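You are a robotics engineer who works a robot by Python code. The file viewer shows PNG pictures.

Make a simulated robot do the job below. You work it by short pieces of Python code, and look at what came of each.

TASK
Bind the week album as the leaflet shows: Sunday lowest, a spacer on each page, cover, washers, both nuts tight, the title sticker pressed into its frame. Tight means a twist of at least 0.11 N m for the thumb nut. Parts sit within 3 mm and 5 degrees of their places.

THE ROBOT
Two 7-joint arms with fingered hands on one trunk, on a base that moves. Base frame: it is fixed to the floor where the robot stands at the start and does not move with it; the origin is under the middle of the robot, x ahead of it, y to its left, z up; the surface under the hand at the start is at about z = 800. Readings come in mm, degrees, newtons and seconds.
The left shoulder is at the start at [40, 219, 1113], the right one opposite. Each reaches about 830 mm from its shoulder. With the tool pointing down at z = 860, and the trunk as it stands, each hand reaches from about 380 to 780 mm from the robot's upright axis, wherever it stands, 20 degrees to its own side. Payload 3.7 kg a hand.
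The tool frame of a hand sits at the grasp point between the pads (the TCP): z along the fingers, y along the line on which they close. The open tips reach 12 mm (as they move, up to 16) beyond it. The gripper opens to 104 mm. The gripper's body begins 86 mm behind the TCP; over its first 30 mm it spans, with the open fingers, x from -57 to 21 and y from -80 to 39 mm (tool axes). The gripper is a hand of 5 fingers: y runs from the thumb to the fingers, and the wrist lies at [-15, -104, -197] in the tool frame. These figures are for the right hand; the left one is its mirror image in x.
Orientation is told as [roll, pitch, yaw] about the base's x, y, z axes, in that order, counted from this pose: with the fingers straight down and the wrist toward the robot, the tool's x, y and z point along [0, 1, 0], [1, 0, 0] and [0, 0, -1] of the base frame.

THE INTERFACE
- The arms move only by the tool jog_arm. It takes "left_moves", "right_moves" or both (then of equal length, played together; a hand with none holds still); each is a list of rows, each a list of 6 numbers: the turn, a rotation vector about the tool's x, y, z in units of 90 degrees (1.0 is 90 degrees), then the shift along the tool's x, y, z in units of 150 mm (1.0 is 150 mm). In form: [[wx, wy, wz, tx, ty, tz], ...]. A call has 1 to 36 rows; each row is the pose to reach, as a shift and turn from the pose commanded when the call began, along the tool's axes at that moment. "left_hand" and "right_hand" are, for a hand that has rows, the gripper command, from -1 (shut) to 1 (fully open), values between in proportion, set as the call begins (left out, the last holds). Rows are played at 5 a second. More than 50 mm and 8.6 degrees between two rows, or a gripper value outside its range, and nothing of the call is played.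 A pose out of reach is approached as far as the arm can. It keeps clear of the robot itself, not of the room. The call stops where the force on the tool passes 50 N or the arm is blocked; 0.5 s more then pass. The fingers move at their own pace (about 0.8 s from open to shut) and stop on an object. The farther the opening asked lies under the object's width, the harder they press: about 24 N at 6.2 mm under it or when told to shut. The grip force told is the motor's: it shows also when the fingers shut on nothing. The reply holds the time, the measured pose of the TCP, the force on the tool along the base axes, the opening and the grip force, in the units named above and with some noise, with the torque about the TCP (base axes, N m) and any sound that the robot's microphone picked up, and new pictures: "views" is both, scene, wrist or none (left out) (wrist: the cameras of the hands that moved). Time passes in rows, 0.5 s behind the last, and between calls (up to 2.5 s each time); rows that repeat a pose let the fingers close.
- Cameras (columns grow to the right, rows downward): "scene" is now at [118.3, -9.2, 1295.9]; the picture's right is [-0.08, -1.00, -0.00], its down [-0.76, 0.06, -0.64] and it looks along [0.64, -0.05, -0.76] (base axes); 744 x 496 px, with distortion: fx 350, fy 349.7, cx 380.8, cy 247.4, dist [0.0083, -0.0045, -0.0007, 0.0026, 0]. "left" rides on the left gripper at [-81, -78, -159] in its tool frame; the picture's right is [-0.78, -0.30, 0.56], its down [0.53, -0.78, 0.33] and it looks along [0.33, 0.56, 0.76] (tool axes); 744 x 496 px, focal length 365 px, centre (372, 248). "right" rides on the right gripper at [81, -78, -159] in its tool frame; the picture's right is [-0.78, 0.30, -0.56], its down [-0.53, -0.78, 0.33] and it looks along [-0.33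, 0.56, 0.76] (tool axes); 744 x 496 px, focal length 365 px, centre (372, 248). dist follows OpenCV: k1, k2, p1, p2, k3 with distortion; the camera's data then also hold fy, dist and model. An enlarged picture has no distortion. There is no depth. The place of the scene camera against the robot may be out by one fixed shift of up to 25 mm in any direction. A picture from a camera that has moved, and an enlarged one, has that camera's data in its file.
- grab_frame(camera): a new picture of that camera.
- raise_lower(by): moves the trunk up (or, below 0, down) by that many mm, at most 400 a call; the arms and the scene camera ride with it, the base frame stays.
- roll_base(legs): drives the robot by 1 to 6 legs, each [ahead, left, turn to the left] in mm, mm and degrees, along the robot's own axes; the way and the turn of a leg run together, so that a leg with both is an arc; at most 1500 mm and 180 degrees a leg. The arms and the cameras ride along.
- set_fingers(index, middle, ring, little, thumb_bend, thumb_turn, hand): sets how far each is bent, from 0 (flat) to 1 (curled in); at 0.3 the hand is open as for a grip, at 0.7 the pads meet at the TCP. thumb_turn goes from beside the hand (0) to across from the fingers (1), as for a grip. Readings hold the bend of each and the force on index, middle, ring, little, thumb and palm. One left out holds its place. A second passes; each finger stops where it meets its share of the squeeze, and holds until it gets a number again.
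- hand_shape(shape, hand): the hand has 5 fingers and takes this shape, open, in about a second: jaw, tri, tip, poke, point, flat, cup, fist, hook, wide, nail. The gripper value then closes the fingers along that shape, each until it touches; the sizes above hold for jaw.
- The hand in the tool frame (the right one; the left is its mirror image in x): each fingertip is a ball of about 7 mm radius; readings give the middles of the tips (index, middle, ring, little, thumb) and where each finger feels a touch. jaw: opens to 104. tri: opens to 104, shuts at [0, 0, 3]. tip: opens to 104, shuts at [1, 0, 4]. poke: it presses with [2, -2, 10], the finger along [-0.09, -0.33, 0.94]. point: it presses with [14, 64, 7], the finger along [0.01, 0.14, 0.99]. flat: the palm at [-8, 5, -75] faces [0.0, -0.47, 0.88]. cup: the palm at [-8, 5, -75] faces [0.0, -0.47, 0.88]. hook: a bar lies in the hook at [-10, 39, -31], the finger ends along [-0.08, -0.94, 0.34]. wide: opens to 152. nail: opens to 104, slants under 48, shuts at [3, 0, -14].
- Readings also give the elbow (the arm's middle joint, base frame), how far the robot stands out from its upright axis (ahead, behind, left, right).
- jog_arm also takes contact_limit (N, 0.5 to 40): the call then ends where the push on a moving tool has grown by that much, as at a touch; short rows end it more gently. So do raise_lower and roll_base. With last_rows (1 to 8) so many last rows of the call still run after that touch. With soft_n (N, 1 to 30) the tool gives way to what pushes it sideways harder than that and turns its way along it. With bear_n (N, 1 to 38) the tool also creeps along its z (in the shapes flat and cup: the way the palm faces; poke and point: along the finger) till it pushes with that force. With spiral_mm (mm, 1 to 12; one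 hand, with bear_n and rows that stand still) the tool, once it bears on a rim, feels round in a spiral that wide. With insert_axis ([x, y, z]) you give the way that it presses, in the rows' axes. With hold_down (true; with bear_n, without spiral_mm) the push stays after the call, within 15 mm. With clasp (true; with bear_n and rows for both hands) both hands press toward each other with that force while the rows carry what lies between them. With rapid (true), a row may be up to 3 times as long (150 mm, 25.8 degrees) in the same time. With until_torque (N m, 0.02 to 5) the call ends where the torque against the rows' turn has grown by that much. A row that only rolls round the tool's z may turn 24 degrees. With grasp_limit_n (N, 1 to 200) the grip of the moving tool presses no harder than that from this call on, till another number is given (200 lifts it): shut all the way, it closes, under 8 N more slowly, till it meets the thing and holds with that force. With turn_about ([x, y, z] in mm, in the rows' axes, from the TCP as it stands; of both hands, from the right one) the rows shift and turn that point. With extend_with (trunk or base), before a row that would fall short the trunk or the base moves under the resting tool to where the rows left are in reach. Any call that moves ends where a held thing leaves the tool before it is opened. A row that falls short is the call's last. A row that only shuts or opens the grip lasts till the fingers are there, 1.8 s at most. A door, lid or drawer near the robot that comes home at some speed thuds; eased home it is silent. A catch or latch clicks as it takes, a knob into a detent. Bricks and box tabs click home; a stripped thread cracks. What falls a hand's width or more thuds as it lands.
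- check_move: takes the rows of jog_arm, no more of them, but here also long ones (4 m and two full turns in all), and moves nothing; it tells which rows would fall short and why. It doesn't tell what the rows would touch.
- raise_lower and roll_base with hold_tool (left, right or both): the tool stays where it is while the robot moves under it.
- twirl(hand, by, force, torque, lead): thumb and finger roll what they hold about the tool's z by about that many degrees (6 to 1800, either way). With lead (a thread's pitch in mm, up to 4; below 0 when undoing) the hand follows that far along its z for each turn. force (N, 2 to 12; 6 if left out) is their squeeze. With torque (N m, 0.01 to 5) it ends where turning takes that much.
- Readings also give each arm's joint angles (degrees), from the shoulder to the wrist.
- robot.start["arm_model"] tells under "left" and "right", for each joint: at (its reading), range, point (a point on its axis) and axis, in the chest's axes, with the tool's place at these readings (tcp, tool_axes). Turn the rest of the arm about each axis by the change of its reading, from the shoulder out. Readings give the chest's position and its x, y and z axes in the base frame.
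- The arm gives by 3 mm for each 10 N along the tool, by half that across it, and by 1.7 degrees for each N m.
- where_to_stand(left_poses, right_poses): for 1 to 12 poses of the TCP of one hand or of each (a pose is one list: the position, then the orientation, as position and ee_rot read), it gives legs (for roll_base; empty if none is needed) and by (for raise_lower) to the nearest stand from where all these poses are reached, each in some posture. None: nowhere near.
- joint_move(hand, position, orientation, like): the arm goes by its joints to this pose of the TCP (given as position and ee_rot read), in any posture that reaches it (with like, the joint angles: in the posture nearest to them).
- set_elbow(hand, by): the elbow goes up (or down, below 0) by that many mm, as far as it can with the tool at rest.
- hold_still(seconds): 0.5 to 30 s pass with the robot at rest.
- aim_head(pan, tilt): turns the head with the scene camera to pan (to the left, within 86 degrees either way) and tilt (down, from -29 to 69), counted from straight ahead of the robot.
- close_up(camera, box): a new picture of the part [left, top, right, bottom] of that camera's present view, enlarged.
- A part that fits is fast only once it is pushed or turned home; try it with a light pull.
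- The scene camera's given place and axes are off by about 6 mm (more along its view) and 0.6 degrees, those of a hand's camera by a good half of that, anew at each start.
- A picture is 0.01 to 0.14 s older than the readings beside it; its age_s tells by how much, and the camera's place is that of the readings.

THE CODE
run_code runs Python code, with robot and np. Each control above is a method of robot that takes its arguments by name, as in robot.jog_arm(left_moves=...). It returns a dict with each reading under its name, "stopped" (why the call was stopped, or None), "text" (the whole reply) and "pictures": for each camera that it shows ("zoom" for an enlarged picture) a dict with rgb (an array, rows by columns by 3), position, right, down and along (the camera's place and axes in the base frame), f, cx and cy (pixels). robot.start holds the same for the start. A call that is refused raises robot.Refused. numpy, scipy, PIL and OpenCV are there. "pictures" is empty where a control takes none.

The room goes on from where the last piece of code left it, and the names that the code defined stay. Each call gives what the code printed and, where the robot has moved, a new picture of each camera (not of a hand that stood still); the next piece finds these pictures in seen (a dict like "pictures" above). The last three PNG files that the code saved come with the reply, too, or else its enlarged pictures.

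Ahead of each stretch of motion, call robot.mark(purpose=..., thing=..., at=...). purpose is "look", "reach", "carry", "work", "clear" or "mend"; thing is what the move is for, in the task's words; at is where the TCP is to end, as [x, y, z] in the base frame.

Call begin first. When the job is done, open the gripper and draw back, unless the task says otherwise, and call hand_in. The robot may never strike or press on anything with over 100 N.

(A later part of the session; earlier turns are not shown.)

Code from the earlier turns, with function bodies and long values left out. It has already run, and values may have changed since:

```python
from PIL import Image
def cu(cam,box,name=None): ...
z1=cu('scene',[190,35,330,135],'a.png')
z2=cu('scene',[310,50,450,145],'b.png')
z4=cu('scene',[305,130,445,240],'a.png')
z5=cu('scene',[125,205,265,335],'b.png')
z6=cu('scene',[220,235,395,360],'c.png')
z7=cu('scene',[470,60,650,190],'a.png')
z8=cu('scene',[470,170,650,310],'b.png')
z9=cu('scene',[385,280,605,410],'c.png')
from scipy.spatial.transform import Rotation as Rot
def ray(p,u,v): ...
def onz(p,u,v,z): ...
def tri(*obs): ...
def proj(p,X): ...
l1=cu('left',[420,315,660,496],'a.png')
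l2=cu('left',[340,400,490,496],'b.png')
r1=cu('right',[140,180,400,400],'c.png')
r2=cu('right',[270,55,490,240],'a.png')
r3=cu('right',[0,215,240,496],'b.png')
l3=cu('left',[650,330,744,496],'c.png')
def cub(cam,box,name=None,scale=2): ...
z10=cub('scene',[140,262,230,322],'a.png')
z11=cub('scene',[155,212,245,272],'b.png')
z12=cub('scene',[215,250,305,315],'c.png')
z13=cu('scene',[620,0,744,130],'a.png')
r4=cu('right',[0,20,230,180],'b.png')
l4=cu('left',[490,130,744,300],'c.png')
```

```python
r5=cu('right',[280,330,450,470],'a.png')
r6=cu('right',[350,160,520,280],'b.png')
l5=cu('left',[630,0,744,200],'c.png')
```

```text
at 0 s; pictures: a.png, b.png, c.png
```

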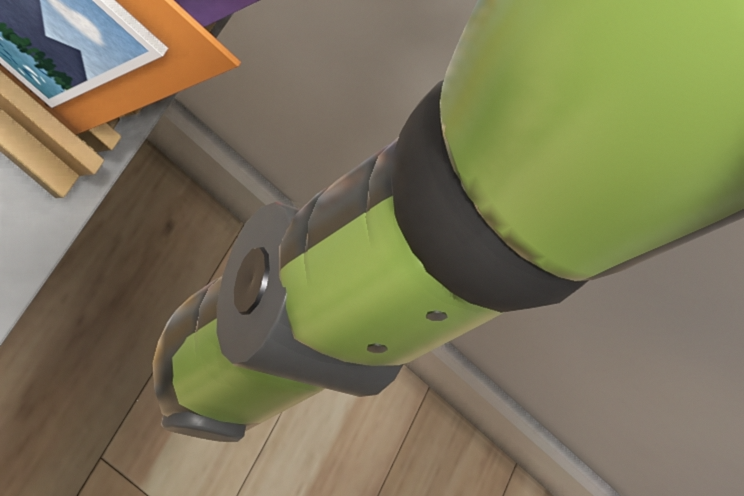

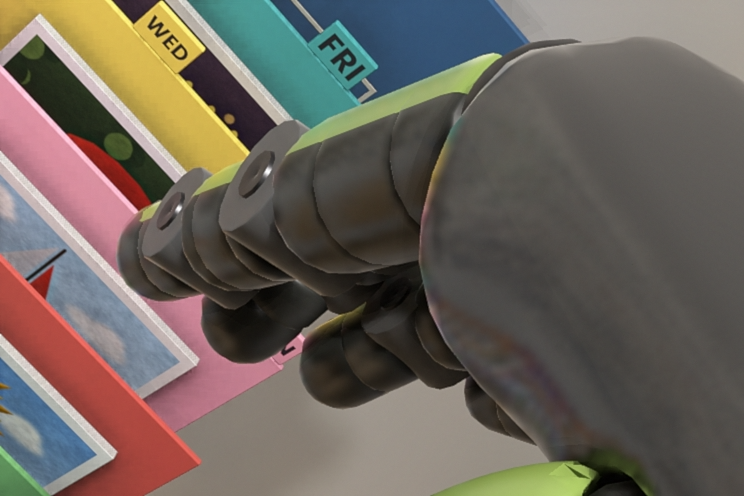

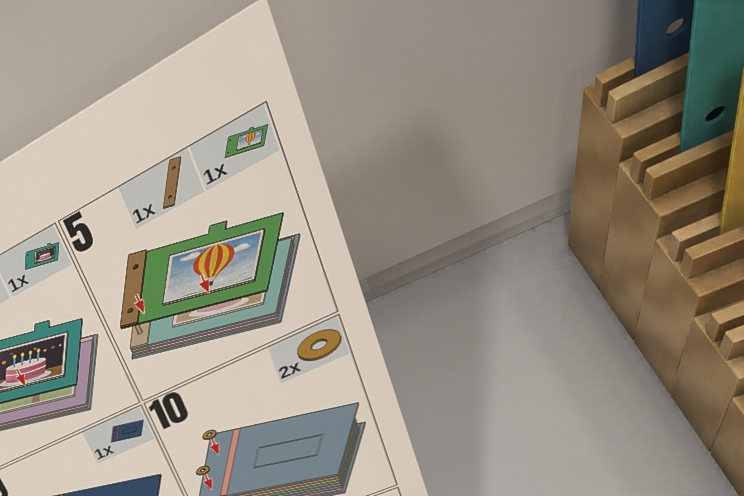

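```python
from scipy.optimize import least_squares
R0=np.array([[0,1,0],[1,0,0],[0,0,-1.]]).T
def rpy2R(e): return Rot.from_euler('xyz',e,degrees=True).as_matrix()@R0
def R2rpy(R): return Rot.from_matrix(R@R0.T).as_euler('xyz',degrees=True)
def pose(r,h): return np.array(r[h+'_position'],float),rpy2R(r[h+'_ee_rot'])
S=robot.start
for n,p in list(globals().items()):
    if isinstance(p,dict) and 'rgb' in p and n[0] in 'zlr' and n[1:].isdigit():
        p['cam']={'z':'scene','l':'left','r':'right'}[n[0]]
def tips(r,h):
    P,R=pose(r,h); return P+np.array(r[h+'_fingertips'])@R.T
OBS={
'pfb':[(z6,224,150),(l1,154,216),(z12,903/2,345/2)],
'pnb':[(z6,159,294),(l1,186,381),(z12,656/2,902/2)],
'pft':[(z12,797/2,86/2),(l1,116.5,214)],
'pnt':[(z12,521/2,658/2),(l2,587,307)],
'bFL':[(z6,229,79),(l1,117,141)],
'bFR':[(z6,609,127),(l1,480,70)],
'bNR':[(z6,542,414),(l1,608,430)],
'bNL':[(z6,103,346),(l1,173,448)],
'jFR':[(z6,650,109),(l1,507,30),(r4,81,411)],
'jNR':[(z6,577,466),(l1,673,474),(l3,463,471)],
'screw':[(z6,640,296),(l1,622,243),(l3,407,221)],
'wn':[(z10,423/2,472/2),(l2,151,316)],
'pegL':[(z10,259/2,677/2),(l2,158,438)],
'pegR':[(z10,755/2,696/2),(l2,300,408)],
'oTL':[(z8,203,195),(r1,228,130)],
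'oTR':[(z8,631,243),(r1,501,378),(r5,241,64)],
'oHT':[(z8,213,239),(r1,229,168)],
'oHB':[(z8,170,356),(r1,185,224)],
'pTL':[(z8,207,113),(r1,294,72)],
'pTR':[(z8,627,157),(r1,554,318)],
'pHT':[(z8,217,159),(r1,291,110)],
'gTL':[(z8,210,35),(r1,354,17)],
'gTR':[(z8,621,75),(r1,603,262)],
'gHT':[(z8,220,82),(r1,349,57)],
'rTR':[(z7,636,418),(r1,650,207),(r6,200,463)],
'rHT':[(z7,212,429),(r2,117,341)],
'kHT':[(z7,215,352),(r2,180,282)],
'kTL':[(z7,206,299),(r2,192,232)],
'yHT':[(z7,219,277),(r2,239,227)],
'yTL':[(z7,209,225),(r2,253,176)],
'tHT':[(z7,221,205),(r2,296,174)],
'tTL':[(z7,212,152),(r2,312,123)],
'cHT':[(z7,226,129),(r2,354,120)],
'cTL':[(z7,222,37),(r2,392,37)],
's1f':[(z9,98,119.5),(r3,4,54),(l3,609,172)],
's1n':[(z9,82.5,264.5),(l3,729,419)],
's2f':[(z9,184,131),(r3,68,104)],
's3f':[(z9,271.5,143),(r3,128.5,151.5)],
's4f':[(z9,360,155),(r3,187,197)],
's5f':[(z9,449.5,167.5),(r3,243,240)],
's6f':[(z9,541,180),(r3,296.5,282)],
's7f':[(z9,633.5,192.5),(r3,348,322)],
's4n':[(z9,368,307),(r3,61,303.5)],
's5n':[(z9,465.5,321.5),(r3,127.5,350)],
's6n':[(z9,565,336.5),(r3,190,394.5)],
's7n':[(z9,666.5,351),(r3,250,436.5)],
'lf1':[(z4,335,329),(r4,263,137),(l4,106,348)],
'lf2':[(z4,329.5,415),(r4,221,214),(l4,135,407)],
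'lf3':[(z4,544,301),(r4,477,274),(l4,302,240)],
'lf4':[(z4,526,467),(r4,389,404),(l4,347,367)],
'lf5':[(z4,587,53),(r4,631,83),(l4,244,26),(l5,319,344)],
'lfTR':[(z2,712,37),(l5,266,0)],
}
tr=tips(S,'right');tl=tips(S,'left')
print(proj(z13,tr),proj(z1,tl),proj(r6,tr),proj(r5,tr))
KNOWN=[(z13,278,384,tr[0],6),(z1,483,305,tl[4],8)]
CAL={c:np.zeros(6) for c in ('scene','left','right')}
def cor(p,cal=None):
    cal=CAL if cal is None else cal
    c=cal[p['cam']]
    M=np.array([p['right'],p['down'],p['along']],float).T
    U,_,Vt=np.linalg.svd(M);M=U@Vt
    M2=M@Rot.from_rotvec(np.radians(c[3:])).as_matrix()
    q=dict(p);q['position']=np.array(p['position'])+M@c[:3]
    q['right'],q['down'],q['along']=M2.T
    return q
def bundle(OBS,KNOWN,verbose=True):
    names=list(OBS)
    X0=np.array([tri(*[(cor(p),u,v) for p,u,v in OBS[n]])[0] for n in names])
    cams=['scene','left','right']
    def f(x):
        cal={c:x[6*i:6*i+6] for i,c in enumerate(cams)}
        X=x[18:].reshape(-1,3);res=[];cache={}
        def C(p):
            if id(p) not in cache: cache[id(p)]=cor(p,cal)
            return cache[id(p)]
        for n,P in zip(names,X):
            for p,u,v in OBS[n]: res+=list((proj(C(p),P)-[u,v])/1.0)
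        for p,u,v,P,s in KNOWN: res+=list((proj(C(p),P)-[u,v])/s)
        res+=list(cal['scene']/[12,12,12,.4,.4,.4])+list(cal['left']/[2,2,2.5,.25,.25,.25])+list(cal['right']/[2,2,2.5,.25,.25,.25])
        return np.array(res)
    s=least_squares(f,np.r_[np.concatenate([CAL[c] for c in cams]),X0.ravel()],loss='soft_l1')
    for i,c in enumerate(cams): CAL[c]=s.x[6*i:6*i+6]
    PT=dict(zip(names,s.x[18:].reshape(-1,3)))
    if verbose:
        print(CAL,'rms',np.sqrt(np.mean(s.fun**2)))
        for n in names: print(n,PT[n],[round(float(np.linalg.norm(proj(cor(p),PT[n])-[u,v])),1) for p,u,v in OBS[n]])
    return PT
PT=bundle(OBS,KNOWN)
```

```text
[[295.57 399.7 ]
 [355.03 400.58]
 [428.09 383.13]
 [536.17 313.59]
 [654.54 681.82]] [[591.    50.03]
 [508.94  53.75]
 [424.25  34.01]
 [323.24 -62.68]
 [512.7  315.36]] [[ 173.67  279.9 ]
 [ 256.31  342.55]
 [ 353.01  393.42]
 [ 504.03  414.2 ]
 [ -80.06 1124.57]] [[ 450.   -362.33]
 [ 520.84 -308.63]
 [ 603.73 -265.03]
 [ 733.18 -247.21]
 [ 232.51  361.69]]
{'scene': array([ 3.7 , -1.03,  0.83, -0.47,  0.14,  0.11]), 'left': array([-0.96,  1.4 , -3.62, -0.06, -0.36, -0.06]), 'right': array([ 0.66,  0.88,  3.23, -0.6 ,  0.22,  0.12])} rms 0.41191357887001395
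pfb [470.94 143.06 822.89] [0.3, 0.4, 0.3]
pnb [403.85 159.44 823.04] [0.5, 0.2, 0.3]
pft [470.35 142.58 868.71] [0.2, 0.4]
pnt [403.76 159.25 868.33] [0.4, 0.6]
bFL [509.73 145.74 821.69] [0.0, 0.0]
bFR [468.75 -17.1  824.33] [0.3, 0.2]
bNR [342.31  14.22 824.54] [0.5, 0.5]
bNL [382.35 176.43 824.79] [0.0, 0.0]
jFR [479.26 -35.14 820.33] [1.2, 0.4, 0.7]
jNR [324.67   3.51 817.98] [3.0, 0.9, 0.3]
screw [393.71 -25.06 813.61] [0.9, 0.7, 0.3]
wn [441.14 298.49 833.95] [0.3, 0.5]
pegL [412.81 299.45 844.18] [0.1, 0.1]
pegR [407.18 254.37 844.27] [0.0, 0.0]
oTL [ 450.03 -227.84  928.68] [0.2, 0.2]
oTR [ 411.72 -385.93  928.49] [0.3, 1.7, 0.6]
oHT [ 444.2  -236.5   907.49] [0.2, 0.3]
oHB [ 434.78 -234.24  838.6 ] [0.3, 0.3]
pTL [ 482.98 -236.39  942.03] [0.2, 0.2]
pTR [ 443.44 -393.2   943.58] [0.6, 0.9]
pHT [ 476.7  -244.62  921.28] [0.5, 0.6]
gTL [ 515.11 -244.13  955.87] [0.4, 0.4]
gTR [ 475.55 -400.79  957.46] [0.2, 0.2]
gHT [ 508.78 -252.57  934.99] [0.0, 0.0]
rTR [ 508.24 -409.02  970.86] [0.3, 0.3, 0.4]
rHT [ 542.27 -260.84  948.31] [0.2, 0.2]
kHT [ 575.26 -268.89  961.9 ] [0.3, 0.3]
kTL [ 581.64 -260.81  983.15] [0.1, 0.1]
yHT [ 606.44 -276.56  976.81] [0.1, 0.1]
yTL [ 614.1  -268.71  996.66] [0.4, 0.3]
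tHT [ 639.69 -284.58  990.19] [0.1, 0.1]
tTL [ 647.03 -276.91 1010.38] [0.1, 0.1]
cHT [ 672.15 -292.68 1006.95] [0.5, 0.4]
cTL [ 683.14 -283.67 1041.74] [0.1, 0.1]
s1f [386.27 -84.47 826.16] [0.3, 0.3, 0.4]
s1n [319.57 -68.56 825.06] [0.2, 0.1]
s2f [ 377.34 -121.83  825.97] [0.2, 0.2]
s3f [ 368.18 -159.21  826.28] [0.1, 0.1]
s4f [ 359.3  -196.66  826.11] [0.1, 0.2]
s5f [ 350.57 -234.11  825.5 ] [0.1, 0.1]
s6f [ 341.49 -271.66  825.56] [0.0, 0.0]
s7f [ 332.61 -309.22  825.38] [0.1, 0.1]
s4n [ 292.09 -180.69  826.3 ] [0.1, 0.2]
s5n [ 283.31 -218.14  825.72] [0.1, 0.2]
s6n [ 274.24 -255.46  825.73] [0.2, 0.2]
s7n [ 265.38 -292.83  826.07] [0.1, 0.1]
lf1 [581.55 -24.52 865.33] [0.6, 0.4, 0.4]
lf2 [564.54 -20.45 834.32] [0.1, 0.2, 0.2]
lf3 [ 572.26 -105.04  882.32] [0.3, 0.3, 0.3]
lf4 [540.17 -97.2  823.35] [0.6, 0.6, 0.7]
lf5 [ 616.01 -121.31  961.89] [0.3, 0.5, 0.2, 0.6]
lfTR [ 670.41 -153.39 1071.05] [0.7, 0.6]
at 0 s; pictures: none, as the robot has not moved
```

```python
YAW=-13.7
RT=Rot.from_euler('z',YAW,degrees=True).as_matrix()
def T2B(p): return np.array(p,float)@RT.T
def B2T(p): return np.array(p,float)@RT
for n in PT: print(n,B2T(PT[n]),end='; ')
print()
AM=S['arm_model']
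def fk(h,q,full=False):
    m=AM[h];R=np.eye(3);t=np.zeros(3);pts=[];axs=[]
    for i in range(7):
        a=np.array(m['axis'][i]);a=a/np.linalg.norm(a);p=np.array(m['point'][i])
        pts.append(R@p+t);axs.append(R@a)
        Ri=Rot.from_rotvec(a*np.radians(q[i]-m['at'][i])).as_matrix()
        t=R@(p-Ri@p)+t;R=R@Ri
    P=R@np.array(m['tcp'])+t;RR=R@np.array(m['tool_axes']).T
    return (P,RR,np.array(pts),np.array(axs)) if full else (P,RR)
def ik(h,P,R,q0,chest=None,w=0.02):
    cp,cR=chest if chest is not None else (np.array(S['chest position']),np.array(S['chest axes']).T)
    Pc=cR.T@(P-cp);Rc=cR.T@R
    rg=np.array(AM[h]['range']);mid=rg.mean(1);hw=(rg[:,1]-rg[:,0])/2
    def f(q):
        p,r=fk(h,q)
        return np.r_[p-Pc,np.degrees(Rot.from_matrix(r@Rc.T).as_rotvec())*3,w*20*((q-mid)/hw)**3]
    s=least_squares(f,np.clip(q0,rg[:,0]+1,rg[:,1]-1),bounds=(rg[:,0],rg[:,1]))
    _,_,pts,_=fk(h,s.x,True)
    return s.x,np.linalg.norm(s.fun[:6]),cp+cR@pts[3]
def axes(y,z):
    z=np.array(z,float);z/=np.linalg.norm(z);y=np.array(y,float);y-=z*(y@z);y/=np.linalg.norm(y)
    return np.array([np.cross(y,z),y,z]).T
def TP(p,y,z): return T2B(p),RT@axes(y,z)
sn,cs=lambda d:np.sin(np.radians(d)),lambda d:np.cos(np.radians(d))
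RP={'pick0':TP([484,-262,875],[cs(8),0,-sn(8)],[0,1,0]),
'pick4':TP([620,-262,930],[cs(8),0,-sn(8)],[0,1,0]),
'pick7':TP([722,-265,975],[cs(8),0,-sn(8)],[0,1,0]),
'place':TP([389,115,890],[0,-sn(10),-cs(10)],[0,cs(10),-sn(10)])}
LP={'s1':TP([361,9,826],[0,-1,0],[0,0,-1]),'s7':TP([361,-222,826],[0,-1,0],[0,0,-1]),'sp':TP([389,250,870],[0,-1,0],[0,0,-1])}
rng=np.random.default_rng(0)
for h,D in(('right',RP),('left',LP)):
    rg=np.array(AM[h]['range'])
    for n,(P,R) in D.items():
        out=[]
        for k in range(8):
            q,e,el=ik(h,P,R,np.array(AM[h]['at']) if k==0 else rng.uniform(rg[:,0],rg[:,1]))
            if e<2 and not any(np.abs(q-o).max()<10 for o in out): out.append(q);print(h,n,k,q.round(),round(e,1),B2T(el).round())
        print(h,n,robot.where_to_stand(**{h+'_poses':[list(P)+list(R2rpy(R))]}))
```

```text
pfb [423.66 250.53 822.89]; pnb [354.6  250.55 823.04]; pft [423.2  249.92 868.71]; pnt [354.55 250.34 868.33]; bFL [460.71 262.32 821.69]; bFR [459.46  94.41 824.33]; bNR [329.2   94.89 824.54]; bNL [329.69 261.97 824.79]; jFR [473.95  79.37 820.33]; jNR [314.6   80.3  817.98]; screw [388.45  68.9  813.61]; wn [357.89 394.48 833.95]; pegL [330.15 388.7  844.18]; pegR [335.35 343.57 844.27]; oTL [ 491.19 -114.77  928.68]; oTR [ 491.41 -277.44  928.49]; oHT [ 487.57 -124.57  907.49]; oHB [ 477.89 -124.61  838.6 ]; pTL [ 525.23 -115.28  942.03]; pTR [ 523.95 -276.99  943.58]; pHT [ 521.07 -124.75  921.28]; gTL [ 558.27 -115.19  955.87]; gTR [ 556.94 -276.76  957.46]; gHT [ 554.13 -124.89  934.99]; rTR [ 590.65 -277.01  970.86]; rHT [ 588.62 -124.99  948.31]; kHT [ 622.57 -125.    961.9 ]; kTL [ 626.86 -115.64  983.15]; yHT [ 654.69 -125.06  976.81]; yTL [ 660.27 -115.63  996.66]; tHT [ 688.89 -124.99  990.19]; tTL [ 694.21 -115.79 1010.38]; cHT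 [ 722.35 -125.16 1006.95]; cTL [ 730.89 -113.81 1041.74]; s1f [395.29   9.41 826.16]; s1n [326.71   9.08 825.06]; s2f [395.46 -29.   825.97]; s3f [395.41 -67.48 826.28]; s4f [ 395.65 -105.97  826.11]; s5f [ 396.05 -144.42  825.5 ]; s6f [ 396.11 -183.05  825.56]; s7f [ 396.39 -221.65  825.38]; s4n [ 326.58 -106.37  826.3 ]; s5n [ 326.91 -144.84  825.72]; s6n [ 326.94 -183.24  825.73]; s7n [ 327.18 -221.64  826.07]; lf1 [570.81 113.91 865.33]; lf2 [553.32 113.84 834.32]; lf3 [580.86  33.48 882.32]; lf4 [547.83  33.5  823.35]; lf5 [627.21  28.04 961.89]; lfTR [ 687.67    9.75 1071.05]; 
right pick0 0 [  -6.   25.   39.   92.  -74.   75. -160.] 0.0 [ 110. -349.  831.]
right pick0 1 [ 14.  88. -60.  92.  39.  51. 126.] 0.0 [ 181. -507. 1087.]
right pick0 3 [  97.   31.  147.   92.  -71. -112.  -71.] 0.0 [ 389. -311. 1128.]
right pick0 {'stopped': None, 'text': 'legs: []\nby: 0.0', 'legs': [], 'by': 0.0, 'pictures': {}}
right pick4 0 [  21.   37.   21.   68.  -76.   72. -159.] 0.0 [ 239. -368.  885.]
right pick4 1 [  78.   73. -112.   68. -148.  -52.  -32.] 0.0 [ 264. -468. 1083.]
right pick4 3 [ 21.  36.  23.  68. 103. -73.  21.] 0.0 [ 241. -364.  884.]
right pick4 {'stopped': None, 'text': 'legs: [[0.0, -75.0, 0.0]]\nby: 0.0', 'legs': [[0.0, -75.0, 0.0]], 'by': 0.0, 'pictures': {}}
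right pick7 0 [  56.   38.    8.   27.  -82.   76. -172.] 0.0 [ 349. -344.  992.]
right pick7 1 [ 84.  30. 134.  27. 139.  89. 164.] 0.0 [ 388. -306. 1073.]
right pick7 3 [ 57.  36.  15.  27.  91. -78.   8.] 0.0 [ 351. -338.  991.]
right pick7 5 [  76.   51. -101.   27.   19.   65.  169.] 0.0 [ 346. -384. 1058.]
right pick7 {'stopped': None, 'text': 'legs: [[75.0, -75.0, 0.0]]\nby: -100.0', 'legs': [[75.0, -75.0, 0.0]], 'by': -100.0, 'pictures': {}}
right place 2 [ 118.   26. -143.  123.   22.   -4. -104.] 0.0 [ 376. -267. 1236.]
right place 4 [  62.   44.  -75.  122. -109.   53.   -2.] 0.0 [ 349. -352. 1003.]
right place {'stopped': None, 'text': 'legs: []\nby: 0.0', 'legs': [], 'by': 0.0, 'pictures': {}}
left s1 0 [ 67.  19. -79. 102.  85. -63. -27.] 0.0 [240. 372. 995.]
left s1 3 [ 69.  20. -83. 102. -93.  61. 153.] 0.0 [ 244.  375. 1008.]
left s1 {'stopped': None, 'text': 'legs: []\nby: 0.0', 'legs': [], 'by': 0.0, 'pictures': {}}
left s7 0 [ 70. -20. -87.  69.  80. -57. -18.] 0.0 [ 283.  161. 1017.]
left s7 {'stopped': None, 'text': 'legs: [[75.0, 0.0, 0.0]]\nby: 0.0', 'legs': [[75.0, 0.0, 0.0]], 'by': 0.0, 'pictures': {}}
left sp 0 [ 70.  48. -71.  95. 109. -77. -61.] 0.0 [ 144.  489. 1043.]
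left sp 4 [-63. 142.  41.  95. -24.  48.  90.] 0.0 [ 173.  458. 1216.]
left sp 7 [ 82.  49. -88.  95. -62.  69. 115.] 0.0 [ 147.  495. 1084.]
left sp {'stopped': None, 'text': 'legs: []\nby: 0.0', 'legs': [], 'by': 0.0, 'pictures': {}}
at 0 s; pictures: scene
```

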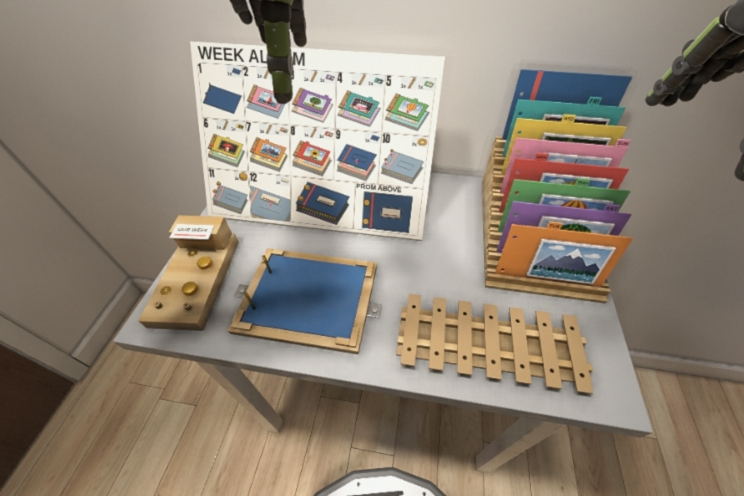

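```python
def CU(cam,box,name=None,scale=1):
    p=cu(cam,box);p['cam']=cam
    if name:
        im=Image.fromarray(p['rgb'])
        if scale!=1: im=im.resize((int(im.width*scale),int(im.height*scale)),Image.LANCZOS)
        im.save(name)
    return p
z14=CU('scene',[380,285,500,385],'a.png',2)
z15=CU('scene',[560,225,660,315],'b.png',2)
r7=CU('right',[215,320,345,410],'c.png',2)
```

```text
at 0 s; pictures: a.png, b.png, c.png
```

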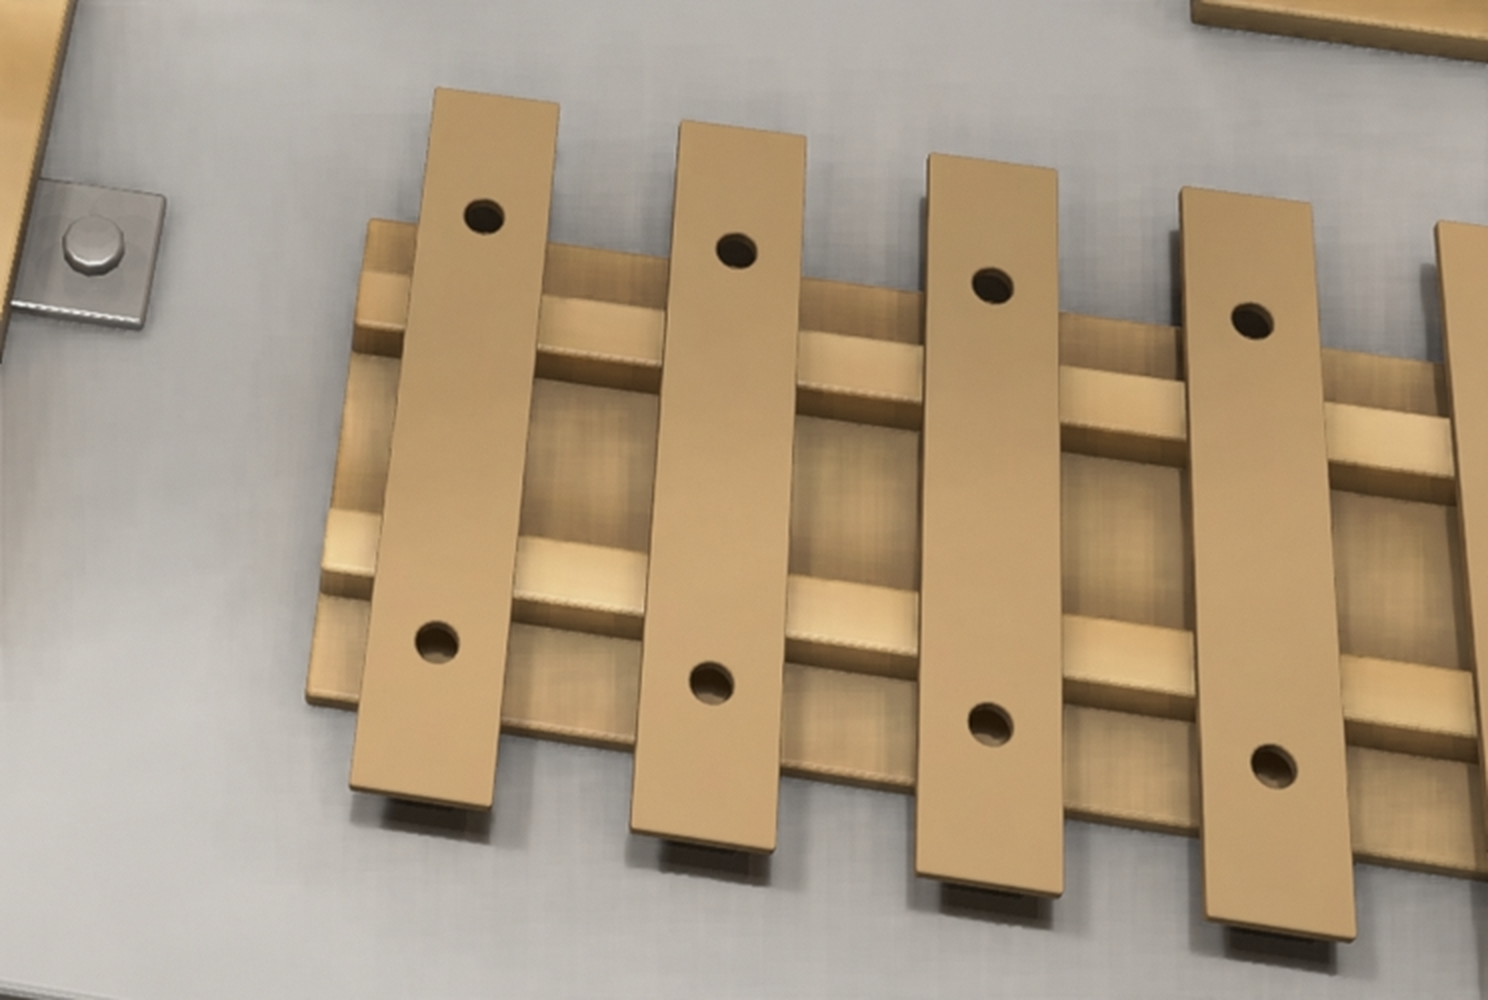

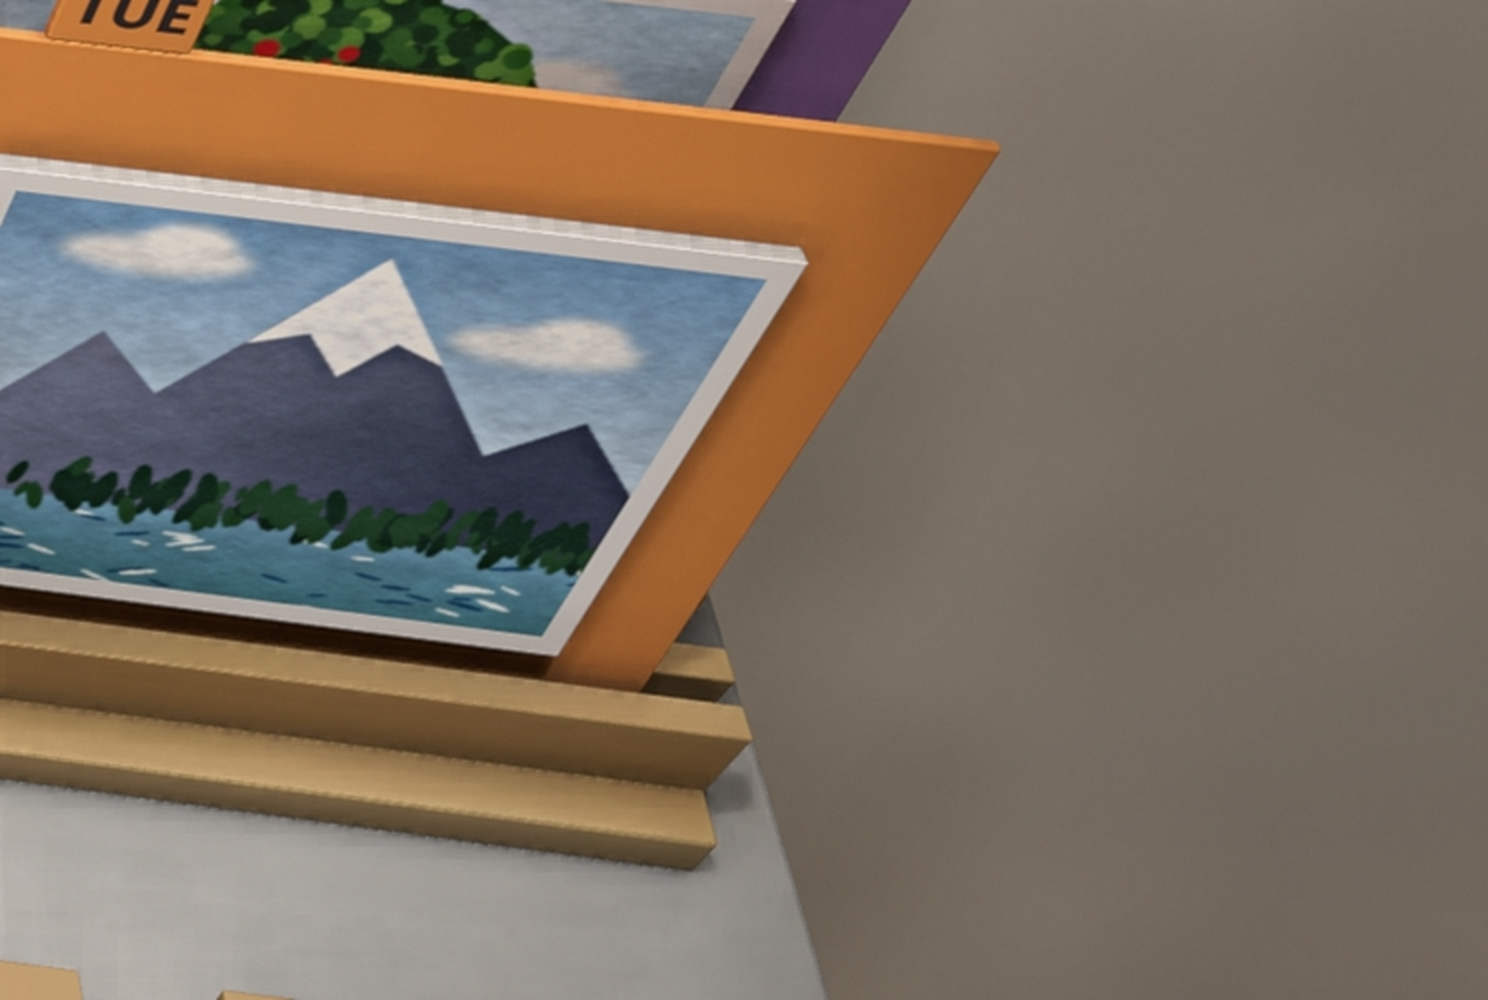

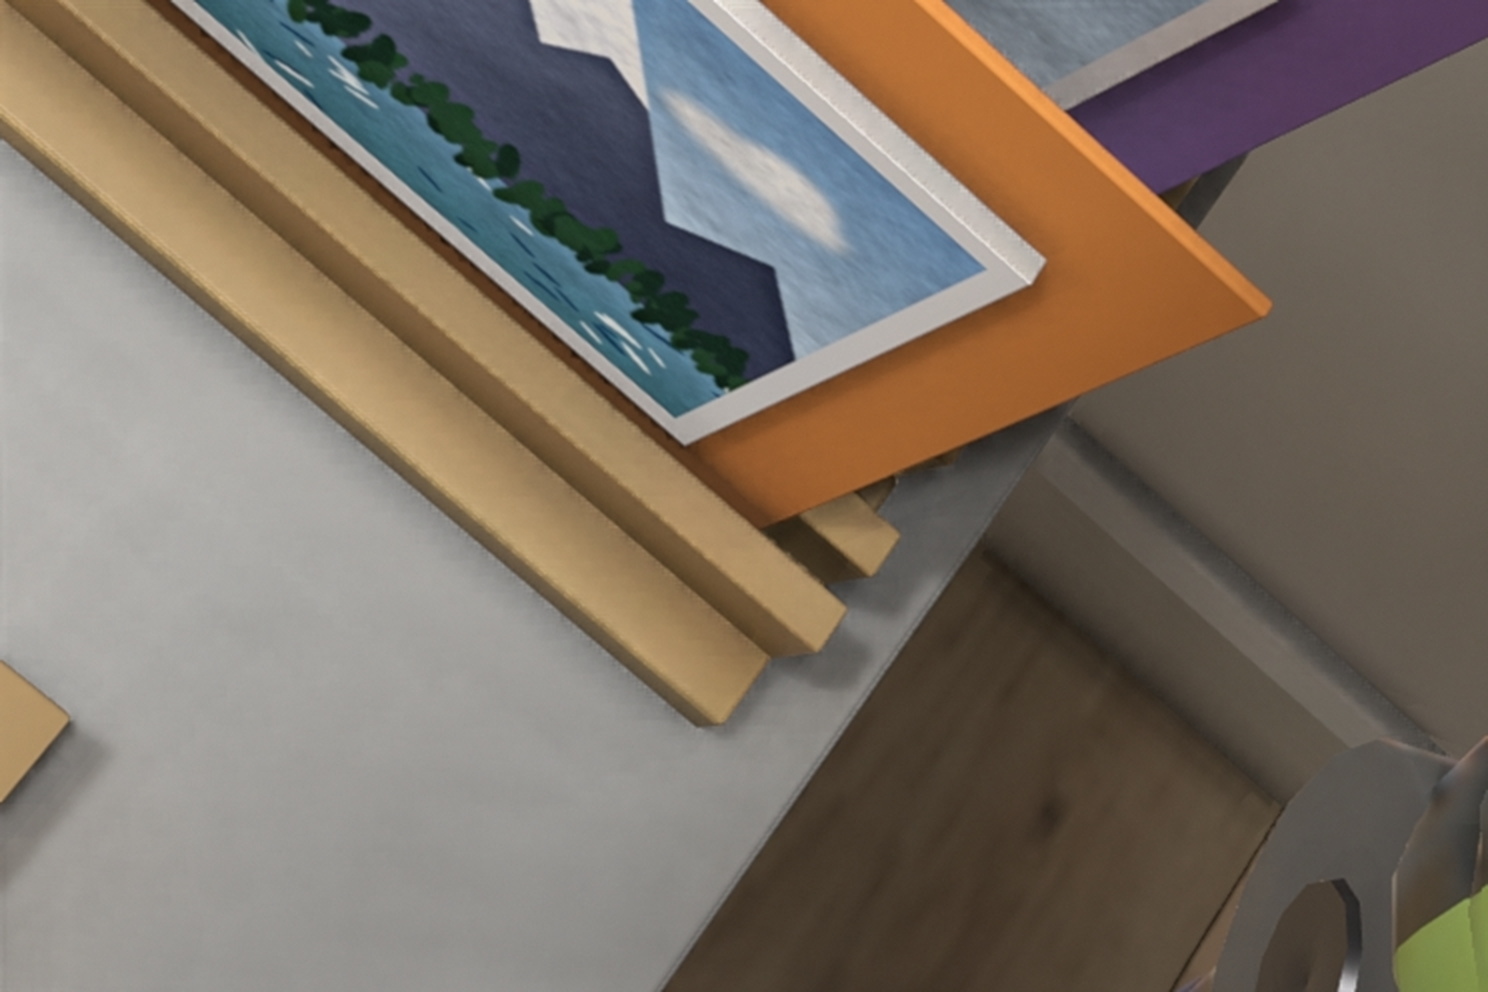

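```python
def TT(*obs):
    X,e=tri(*[(cor(p),u,v) for p,u,v in obs]); return B2T(X),e
def TZ(p,u,v,z): return B2T(onz(cor(p),u,v,z))
for n,(u,v,z) in dict(FL=(436,88,826),FR=(559,103,826),NL=(350,787,826),NR=(492,807,826),hf=(484,216,826),hn=(437,641,826),hfl=(463,216,826),hfr=(505,216,826),hnl=(414,641,826),hnr=(460,641,826),
   r1a=(600,301,823),r1b=(600,355,823),r2a=(580,543,823),r2b=(580,605,823),r1bot=(600,386,813)).items(): print(n,TZ(z14,u/2,v/2,z))
print('photoTR front',TT((z15,807/2,263/2),(r7,1032/2,285/2)))
print('photoTR back',TT((z15,801/2,247/2),(r7,1046/2,261/2)))
print('photoBR front',TT((z15,555/2,656/2),(r7,685/2,445/2)))
print('page TR front',TT((z15,999/2,151/2),(r7,1266/2,316/2)))
print('page TR back',TT((z15,997/2,143/2),(r7,1272/2,304/2)))
print('rail f',TT((z15,751/2,740/2),(r7,817/2,652/2)),TT((z15,743/2,706/2),(r7,847/2,609/2)))
print('rail b',TT((z15,734/2,681/2),(r7,873/2,576/2)),TT((z15,725/2,649/2),(r7,900/2,536/2)))
print('base',TT((z15,716/2,845/2),(r7,721/2,724/2)),TT((z15,694/2,869/2),(r7,700/2,727/2)))
sc=dict(S['pictures']['scene']);sc['cam']='scene'
for u,v in[(115,341),(652,432),(612,300),(200,213),(440,173),(485,177)]: print(TZ(sc,u,v,806))
print('leaflet BR',TT((z4,589,498),(r4,433,474),(l4,424,365)))
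print('sticker',[TZ(z11,u/2,v/2,880) for u,v in[(361,205),(980,227),(878,450),(237,428)]])
print('block2 base',[TZ(z11,u/2,v/2,833) for u,v in[(410,598),(1155,625),(1268,352),(620,681)]])
def rows_to(P0,R0_,poses):
    out=[]
    for P,R in poses:
        out.append(list(np.degrees(Rot.from_matrix(R0_.T@R).as_rotvec())/90)+list(R0_.T@(P-P0)/150))
    return [[float(x) for x in r] for r in out]
P0,Rr=pose(S,'right')
def pickpose(k,dL=0,up=0):
    return TP([483+33.6*k+up*sn(8),-266+dL,873+13.7*k+up*cs(8)],[cs(8),0,-sn(8)],[0,1,0])
seq=[pickpose(4,-60,60),pickpose(4,-30),pickpose(4),pickpose(4,0,125),TP([480,-150,1030],[cs(45),0,-sn(45)],[0,1,0]),RP['place'],TP([480,-250,1030],[cs(45),0,-sn(45)],[0,1,0]),pickpose(7,-30),pickpose(7),pickpose(7,0,125)]
print(robot.check_move(right_moves=rows_to(P0,Rr,seq))['text'])
P0,Rl=pose(S,'left')
seq=[TP([430,370,960],[0,-1,0],[0,0,-1]),LP['s1'],LP['sp'],LP['s7']]
print(robot.check_move(left_moves=rows_to(P0,Rl,seq))['text'])
```

```text
FL [416.9   18.99 826.  ]
FR [417.21  -0.33 826.  ]
NL [303.69  18.54 826.  ]
NR [304.    -0.91 826.  ]
hf [395.25   9.27 826.  ]
hn [326.38   9.04 826.  ]
hfl [394.75  12.44 826.  ]
hfr [395.76   6.1  826.  ]
hnl [325.87  12.23 826.  ]
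hnr [326.89   5.85 826.  ]
r1a [385.19  -9.55 823.  ]
r1b [376.15 -10.26 823.  ]
r2a [345.69  -9.76 823.  ]
r2b [336.27 -10.54 823.  ]
r1bot [376.38 -11.21 813.  ]
photoTR front (array([ 484.87, -262.22,  909.82]), array([0.08, 0.08]))
photoTR back (array([ 487.43, -261.96,  910.  ]), array([0., 0.]))
photoBR front (array([ 474.16, -261.97,  835.53]), array([0.05, 0.05]))
page TR front (array([ 490.81, -277.63,  927.75]), array([0.01, 0.01]))
page TR back (array([ 491.88, -277.42,  928.1 ]), array([0.1, 0.1]))
rail f (array([ 468.29, -289.46,  829.69]), array([0.03, 0.03])) (array([ 473.58, -289.26,  830.37]), array([0.1, 0.1]))
rail b (array([ 478.38, -289.66,  829.55]), array([0.01, 0.01])) (array([ 483.4 , -289.33,  830.18]), array([0.01, 0.01]))
base (array([ 459.67, -289.37,  815.59]), array([0.06, 0.06])) (array([ 459.58, -289.4 ,  809.13]), array([0.05, 0.05]))
[277.88 443.26 806.  ]
[ 275.27 -303.36  806.  ]
[ 469.7  -303.27  806.  ]
[550.36 448.5  806.  ]
[750.52 -14.49 806.  ]
[ 751.82 -111.55  806.  ]
leaflet BR (array([543.17,   7.46, 813.81]), array([0.7 , 0.34, 1.01]))
sticker [array([455.17, 408.21, 880.  ]), array([462.07, 346.19, 880.  ]), array([433.1 , 342.41, 880.  ]), array([426.  , 404.47, 880.  ])]
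block2 base [array([441.73, 417.89, 833.  ]), array([450.58, 339.64, 833.  ]), array([488.39, 344.34, 833.  ]), array([434.86, 390.76, 833.  ])]
right hand would fall short: row 8 (row 8: joint 7 at its end (1 is at the shoulder); short by 9.0 mm and 1.0 degrees; another posture of the arm reaches the last pose; with extend_with the robot looks for a place from which the rows are in reach)
right fingertips at the last pose, as now bent (base frame): [[708.0, -442.0, 1093.0], [707.0, -441.0, 1076.0], [704.0, -444.0, 1059.0], [695.0, -462.0, 1044.0], [594.0, -415.0, 1103.0]]
every row is in reach
left fingertips at the last pose, as now bent (base frame): [[279.0, -355.0, 823.0], [295.0, -360.0, 822.0], [311.0, -365.0, 826.0], [326.0, -366.0, 845.0], [312.0, -243.0, 824.0]]
at 0 s; pictures: scene
```

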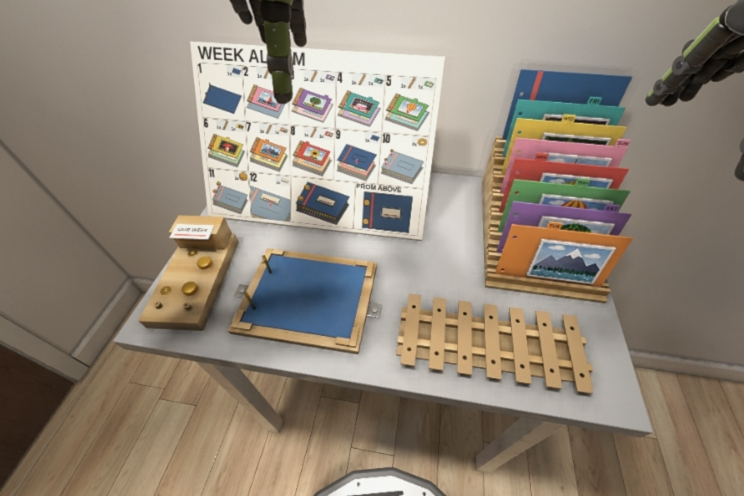

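```python
from scipy.spatial.transform import Slerp
from scipy.interpolate import PchipInterpolator
CMD={h:pose(S,h) for h in('left','right')}
LAST=dict(S)
def upd(r):
    for k,v in r.items():
        if k not in('pictures',): LAST[k]=v
    for c,p in r.get('pictures',{}).items():
        if c in CAL: p['cam']=c
    return r
def show(r,hs=('left','right')):
    print('t',r.get('clock'),'stopped',r['stopped'],'chest',r.get('chest position'))
    for h in hs:
        if h+'_position' not in r: continue
        P,R=pose(r,h);Pc,Rc=CMD[h]
        print(h,'T',B2T(P),'err',B2T(P-Pc),B2T(np.degrees(Rot.from_matrix(R@Rc.T).as_rotvec())),'F',B2T(r[h+'_force']),'M',B2T(r[h+'_moment']),'gap',r[h+'_finger_gap'],'gf',r[h+'_gripper_force'],r[h+'_finger forces'])
        print('   q',r[h+'_joint angles'],'elb',B2T(r[h+'_elbow']).round(),'tips',r[h+'_fingertips'])
    for ln in r['text'].split('\n'):
        if any(w in ln.lower() for w in('sound','touch','short','heard','slip','left the')): print('  >>',ln)
def path(start,wps,vmax=36,wmax=7,n=None):
    ps=[start]+list(wps)
    P=np.array([p for p,_ in ps]);Rs=Rot.from_matrix([r for _,r in ps])
    rv=(Rs[0].inv()*Rs).as_rotvec()
    d=[max(np.linalg.norm(P[i+1]-P[i])/vmax,np.degrees((Rs[i].inv()*Rs[i+1]).magnitude())/wmax,1e-3) for i in range(len(ps)-1)]
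    s=np.r_[0,np.cumsum(d)]
    fP=PchipInterpolator(s,P);fR=PchipInterpolator(s,rv)
    ss=np.linspace(0,s[-1],400);PP=fP(ss);RR=Rs[0]*Rot.from_rotvec(fR(ss))
    dd=np.maximum(np.linalg.norm(np.diff(PP,axis=0),axis=1)/vmax,np.degrees((RR[:-1].inv()*RR[1:]).magnitude())/wmax)+1e-9
    c=np.r_[0,np.cumsum(dd)]
    if n is None: n=max(2,int(np.ceil(c[-1]+1.6)))
    w=np.ones(n)
    if n>=5: w[0]=.45;w[1]=.8;w[-2]=.7;w[-1]=.35
    u=np.interp(np.cumsum(w)/w.sum()*c[-1],c,ss)
    return [(fP(x),(Rs[0]*Rot.from_rotvec(fR(x))).as_matrix()) for x in u]
def gval(mm): return float(np.clip(mm/52-1,-1,1))
def move(left=None,right=None,lg=None,rg=None,vmax=36,wmax=7,hold=0,check=False,raw=False,quiet=False,**kw):
    W={h:w for h,w in(('left',left),('right',right)) if w is not None}
    if raw: Pth=dict(W)
    else:
        n=max(len(path(CMD[h],w,vmax,wmax)) for h,w in W.items())
        Pth={h:path(CMD[h],w,vmax,wmax,n) for h,w in W.items()}
    a={}
    for h in Pth:
        Pth[h]=list(Pth[h])+[Pth[h][-1]]*hold
        a[h+'_moves']=rows_to(*CMD[h],Pth[h])
    if check:
        print(len(Pth[h]),robot.check_move(**a)['text']);return
    if lg is not None: a['left_hand']=gval(lg)
    if rg is not None: a['right_hand']=gval(rg)
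    r=upd(robot.jog_arm(**a,**kw))
    for h in Pth:
        CMD[h]=Pth[h][-1]
        if r['stopped'] or 'bear_n' in kw or 'soft_n' in kw: CMD[h]=pose(r,h)
    if not quiet: show(r,list(W))
    return r
def mark(purpose,thing,P): robot.mark(purpose=purpose,thing=thing,at=[float(x) for x in P])
def pickpose(k,dL=0,up=0,dn=0):
    return TP([483.3+33.55*k+up*sn(8)+dn*cs(8),-273+dL,872+13.75*k+up*cs(8)-dn*sn(8)],[cs(8),0,-sn(8)],[0,1,0])
mark('reach','Sunday page',pickpose(4)[0])
r=upd(robot.hand_shape(shape='tri',hand='right'));show(r,['right']);print(r['right_bend'])
mark('reach','spacer',LP['s1'][0])
r=upd(robot.hand_shape(shape='tip',hand='left'));show(r,['left']);print(r['left_bend'])
print(r['text'])
```

```text
t 0.9 stopped None chest [0.6, -1.7, 1112.5]
right T [ 441.72 -218.5  1119.  ] err [ 0.12 -0.07 -0.3 ] [-0.02  0.1  -0.  ] F [-0.48  0.71  0.1 ] M [-0.03  0.03  0.  ] gap 102.1 gf 0.1 [0.0, 0.0, 0.0, 0.1, 0.0, 0.0]
   q [1.8, 111.8, 30.9, 122.6, -78.1, 75.4, -136.8] elb [ 172. -484. 1243.] tips [[9.2, 58.0, 2.9], [-8.7, 59.8, 3.8], [-24.8, -7.7, -52.7], [-36.6, -7.9, -55.7], [0.3, -59.6, 1.9]]
[0.31, 0.3, 0.94, 0.92, 0.3, 0.97]
t 1.8 stopped None chest [0.6, -1.7, 1112.5]
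left T [ 443.78  157.28 1153.6 ] err [ 0.22 -0.05  0.  ] [0. 0. 0.] F [ 0.1   0.02 -0.2 ] M [ 0.02 -0.    0.01] gap 103.1 gf 0.0 [0.0, 0.1, 0.1, 0.0, 0.1, 0.0]
   q [104.0, 19.9, -60.6, 98.0, 70.0, -112.6, 68.4] elb [ 249.  382. 1197.] tips [[-0.4, 57.9, 3.3], [8.7, -3.2, -42.8], [25.3, -6.8, -52.4], [37.1, -8.3, -54.4], [-0.9, -59.4, 1.9]]
[0.31, 0.9, 0.93, 0.92, 0.3, 0.97]
clock: 1.8
left_position: [468.4, 47.7, 1153.6]
left_ee_rot: [0.0, 0.2, 0.0]
left_force: [0.1, 0.0, -0.2]
left_moment: [0.02, -0.01, 0.01]
left_finger_gap: 103.1
left_gripper_force: 0.0
left_shape: tip
left_bend: [0.31, 0.9, 0.93, 0.92, 0.3, 0.97]
left_finger forces: [0.0, 0.1, 0.1, 0.0, 0.1, 0.0]
left_fingertips: [[-0.4, 57.9, 3.3], [8.7, -3.2, -42.8], [25.3, -6.8, -52.4], [37.1, -8.3, -54.4], [-0.9, -59.4, 1.9]]
left_joint angles: [104.0, 19.9, -60.6, 98.0, 70.0, -112.6, 68.4]
left_elbow: [332.6, 311.6, 1197.0]
right_position: [377.4, -316.9, 1119.0]
right_ee_rot: [0.1, 0.1, -0.1]
right_force: [-0.1, -0.5, -0.4]
right_moment: [-0.03, 0.03, -0.02]
right_finger_gap: 102.1
right_gripper_force: 0.0
right_shape: tri
right_bend: [0.31, 0.3, 0.95, 0.96, 0.3, 0.97]
right_finger forces: [0.0, 0.0, 0.0, 0.0, 0.0, 0.0]
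right_fingertips: [[9.2, 58.0, 2.9], [-8.7, 59.8, 3.8], [-25.0, -8.4, -55.1], [-37.7, -9.1, -61.1], [-0.1, -59.9, 1.7]]
right_joint angles: [1.8, 111.8, 30.9, 122.6, -78.1, 75.4, -136.8]
right_elbow: [52.6, -510.7, 1242.6]
trunk travel left (down, up): [-350.0, 121.0]
robot x, y, heading: [2.8, -2.2, -0.0]
stands out: [535.0, 374.0, 380.0, 588.0]
chest position: [0.6, -1.7, 1112.5]
chest axes: [[1.0, 0.0, -0.0011], [0.0, 1.0, 0.0014], [0.0011, -0.0014, 1.0]]
head pan, tilt: [-4.4, 49.8]
at 2 s; pictures: scene
```

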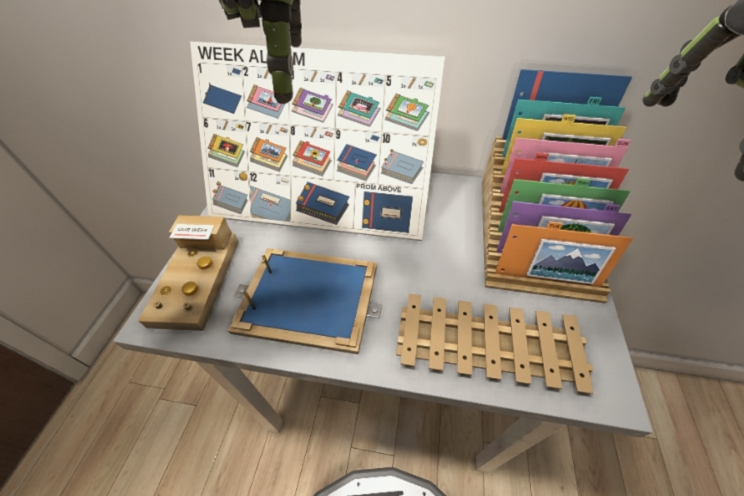

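```python
DOWN=[0,0,-1]
def lp(A,L,z,yaw=0): return TP([A,L,z],[sn(yaw),-cs(yaw),0],DOWN)
wr=[TP([545,-345,1045],[1,0,-.07],[0,sn(50),-cs(50)]),pickpose(4,-55,25),pickpose(4,-32)]
wl=[lp(385,60,990,35),lp(360.7,9,868)]
move(left=wl,right=wr,check=True)
mark('reach','Sunday page and first spacer',wr[-1][0])
r=move(left=wl,right=wr,lg=28,rg=11,views='both')
pics=r['pictures']
```

```text
17 every row is in reach
left fingertips at the last pose, as now bent (base frame): [[338.0, -132.0, 865.0], [362.0, -75.0, 911.0], [378.0, -75.0, 920.0], [390.0, -77.0, 923.0], [366.0, -18.0, 866.0]]
right fingertips at the last pose, as now bent (base frame): [[584.0, -452.0, 930.0], [583.0, -451.0, 912.0], [503.0, -492.0, 905.0], [498.0, -498.0, 894.0], [470.0, -425.0, 937.0]]
t 6.5 stopped None chest [0.5, -1.4, 1110.7]
left T [357.84   8.18 868.9 ] err [-2.86 -0.82  0.9 ] [0.3 0.1 0.4] F [ 0.53 -0.08 -0.1 ] M [-0.01 -0.01  0.  ] gap 25.8 gf 0.0 [0.0, 0.0, 0.1, 0.0, 0.0, 0.0]
   q [68.0, 18.7, -72.9, 105.5, 85.8, -70.0, -22.8] elb [ 242.  371. 1001.] tips [[0.5, 20.4, 3.9], [9.3, -3.3, -46.8], [24.9, -7.7, -55.0], [35.8, -7.6, -61.9], [-0.7, -21.8, 2.2]]
right T [ 613.35 -303.16  929.2 ] err [-4.15  1.84  2.2 ] [ 0.  -0.2  0.1] F [-0.38  1.14  0.6 ] M [0.02 0.01 0.04] gap 10.5 gf 0.1 [0.0, 0.0, 0.1, 0.0, 0.0, 0.0]
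   q [20.0, 42.2, 20.8, 62.7, -69.3, 74.2, -162.8] elb [ 234. -392.  905.] tips [[9.2, 12.4, 3.5], [-7.9, 11.8, 3.6], [-24.2, -8.0, -55.0], [-36.4, -7.8, -61.9], [-0.1, -14.4, 2.6]]
at 6 s; pictures: scene, right, left
```

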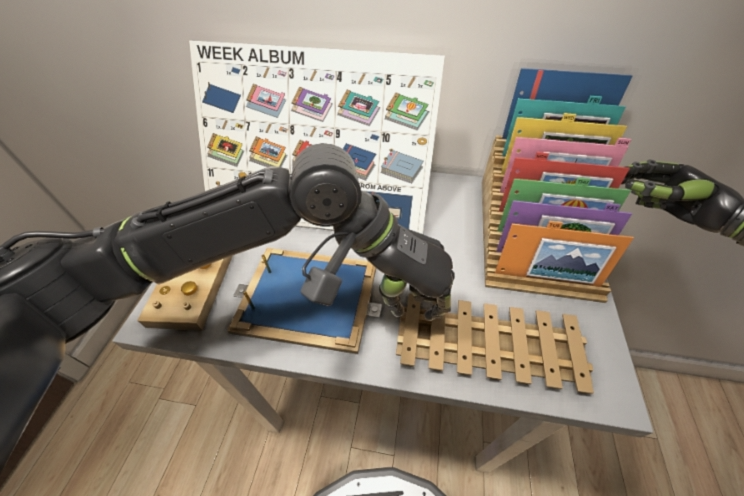

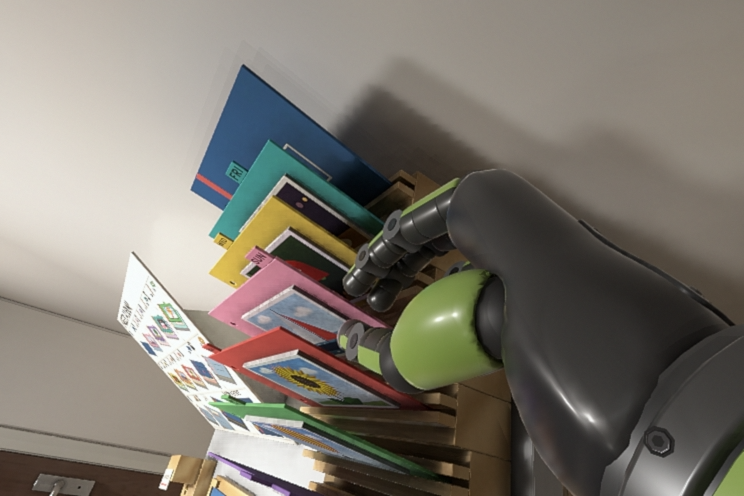

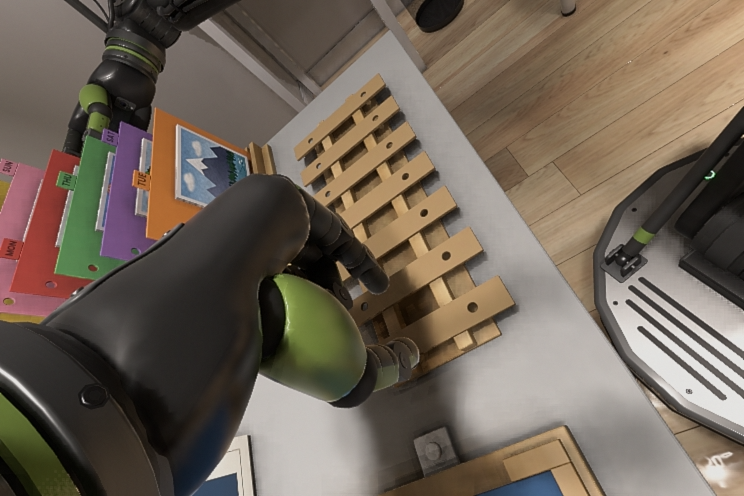

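```python
st1=dict(LAST)
r8=CU('right',[180,50,420,290],'a.png',2)
r9=CU('right',[200,235,440,425],'b.png',2)
z16=CU('scene',[590,130,730,225],'c.png',2)
print(pics['scene']['position'],pics['scene']['along'])
```

```text
[ 118.8   -9.9 1294.4] [ 0.64 -0.05 -0.76]
at 6 s; pictures: a.png, b.png, c.png
```

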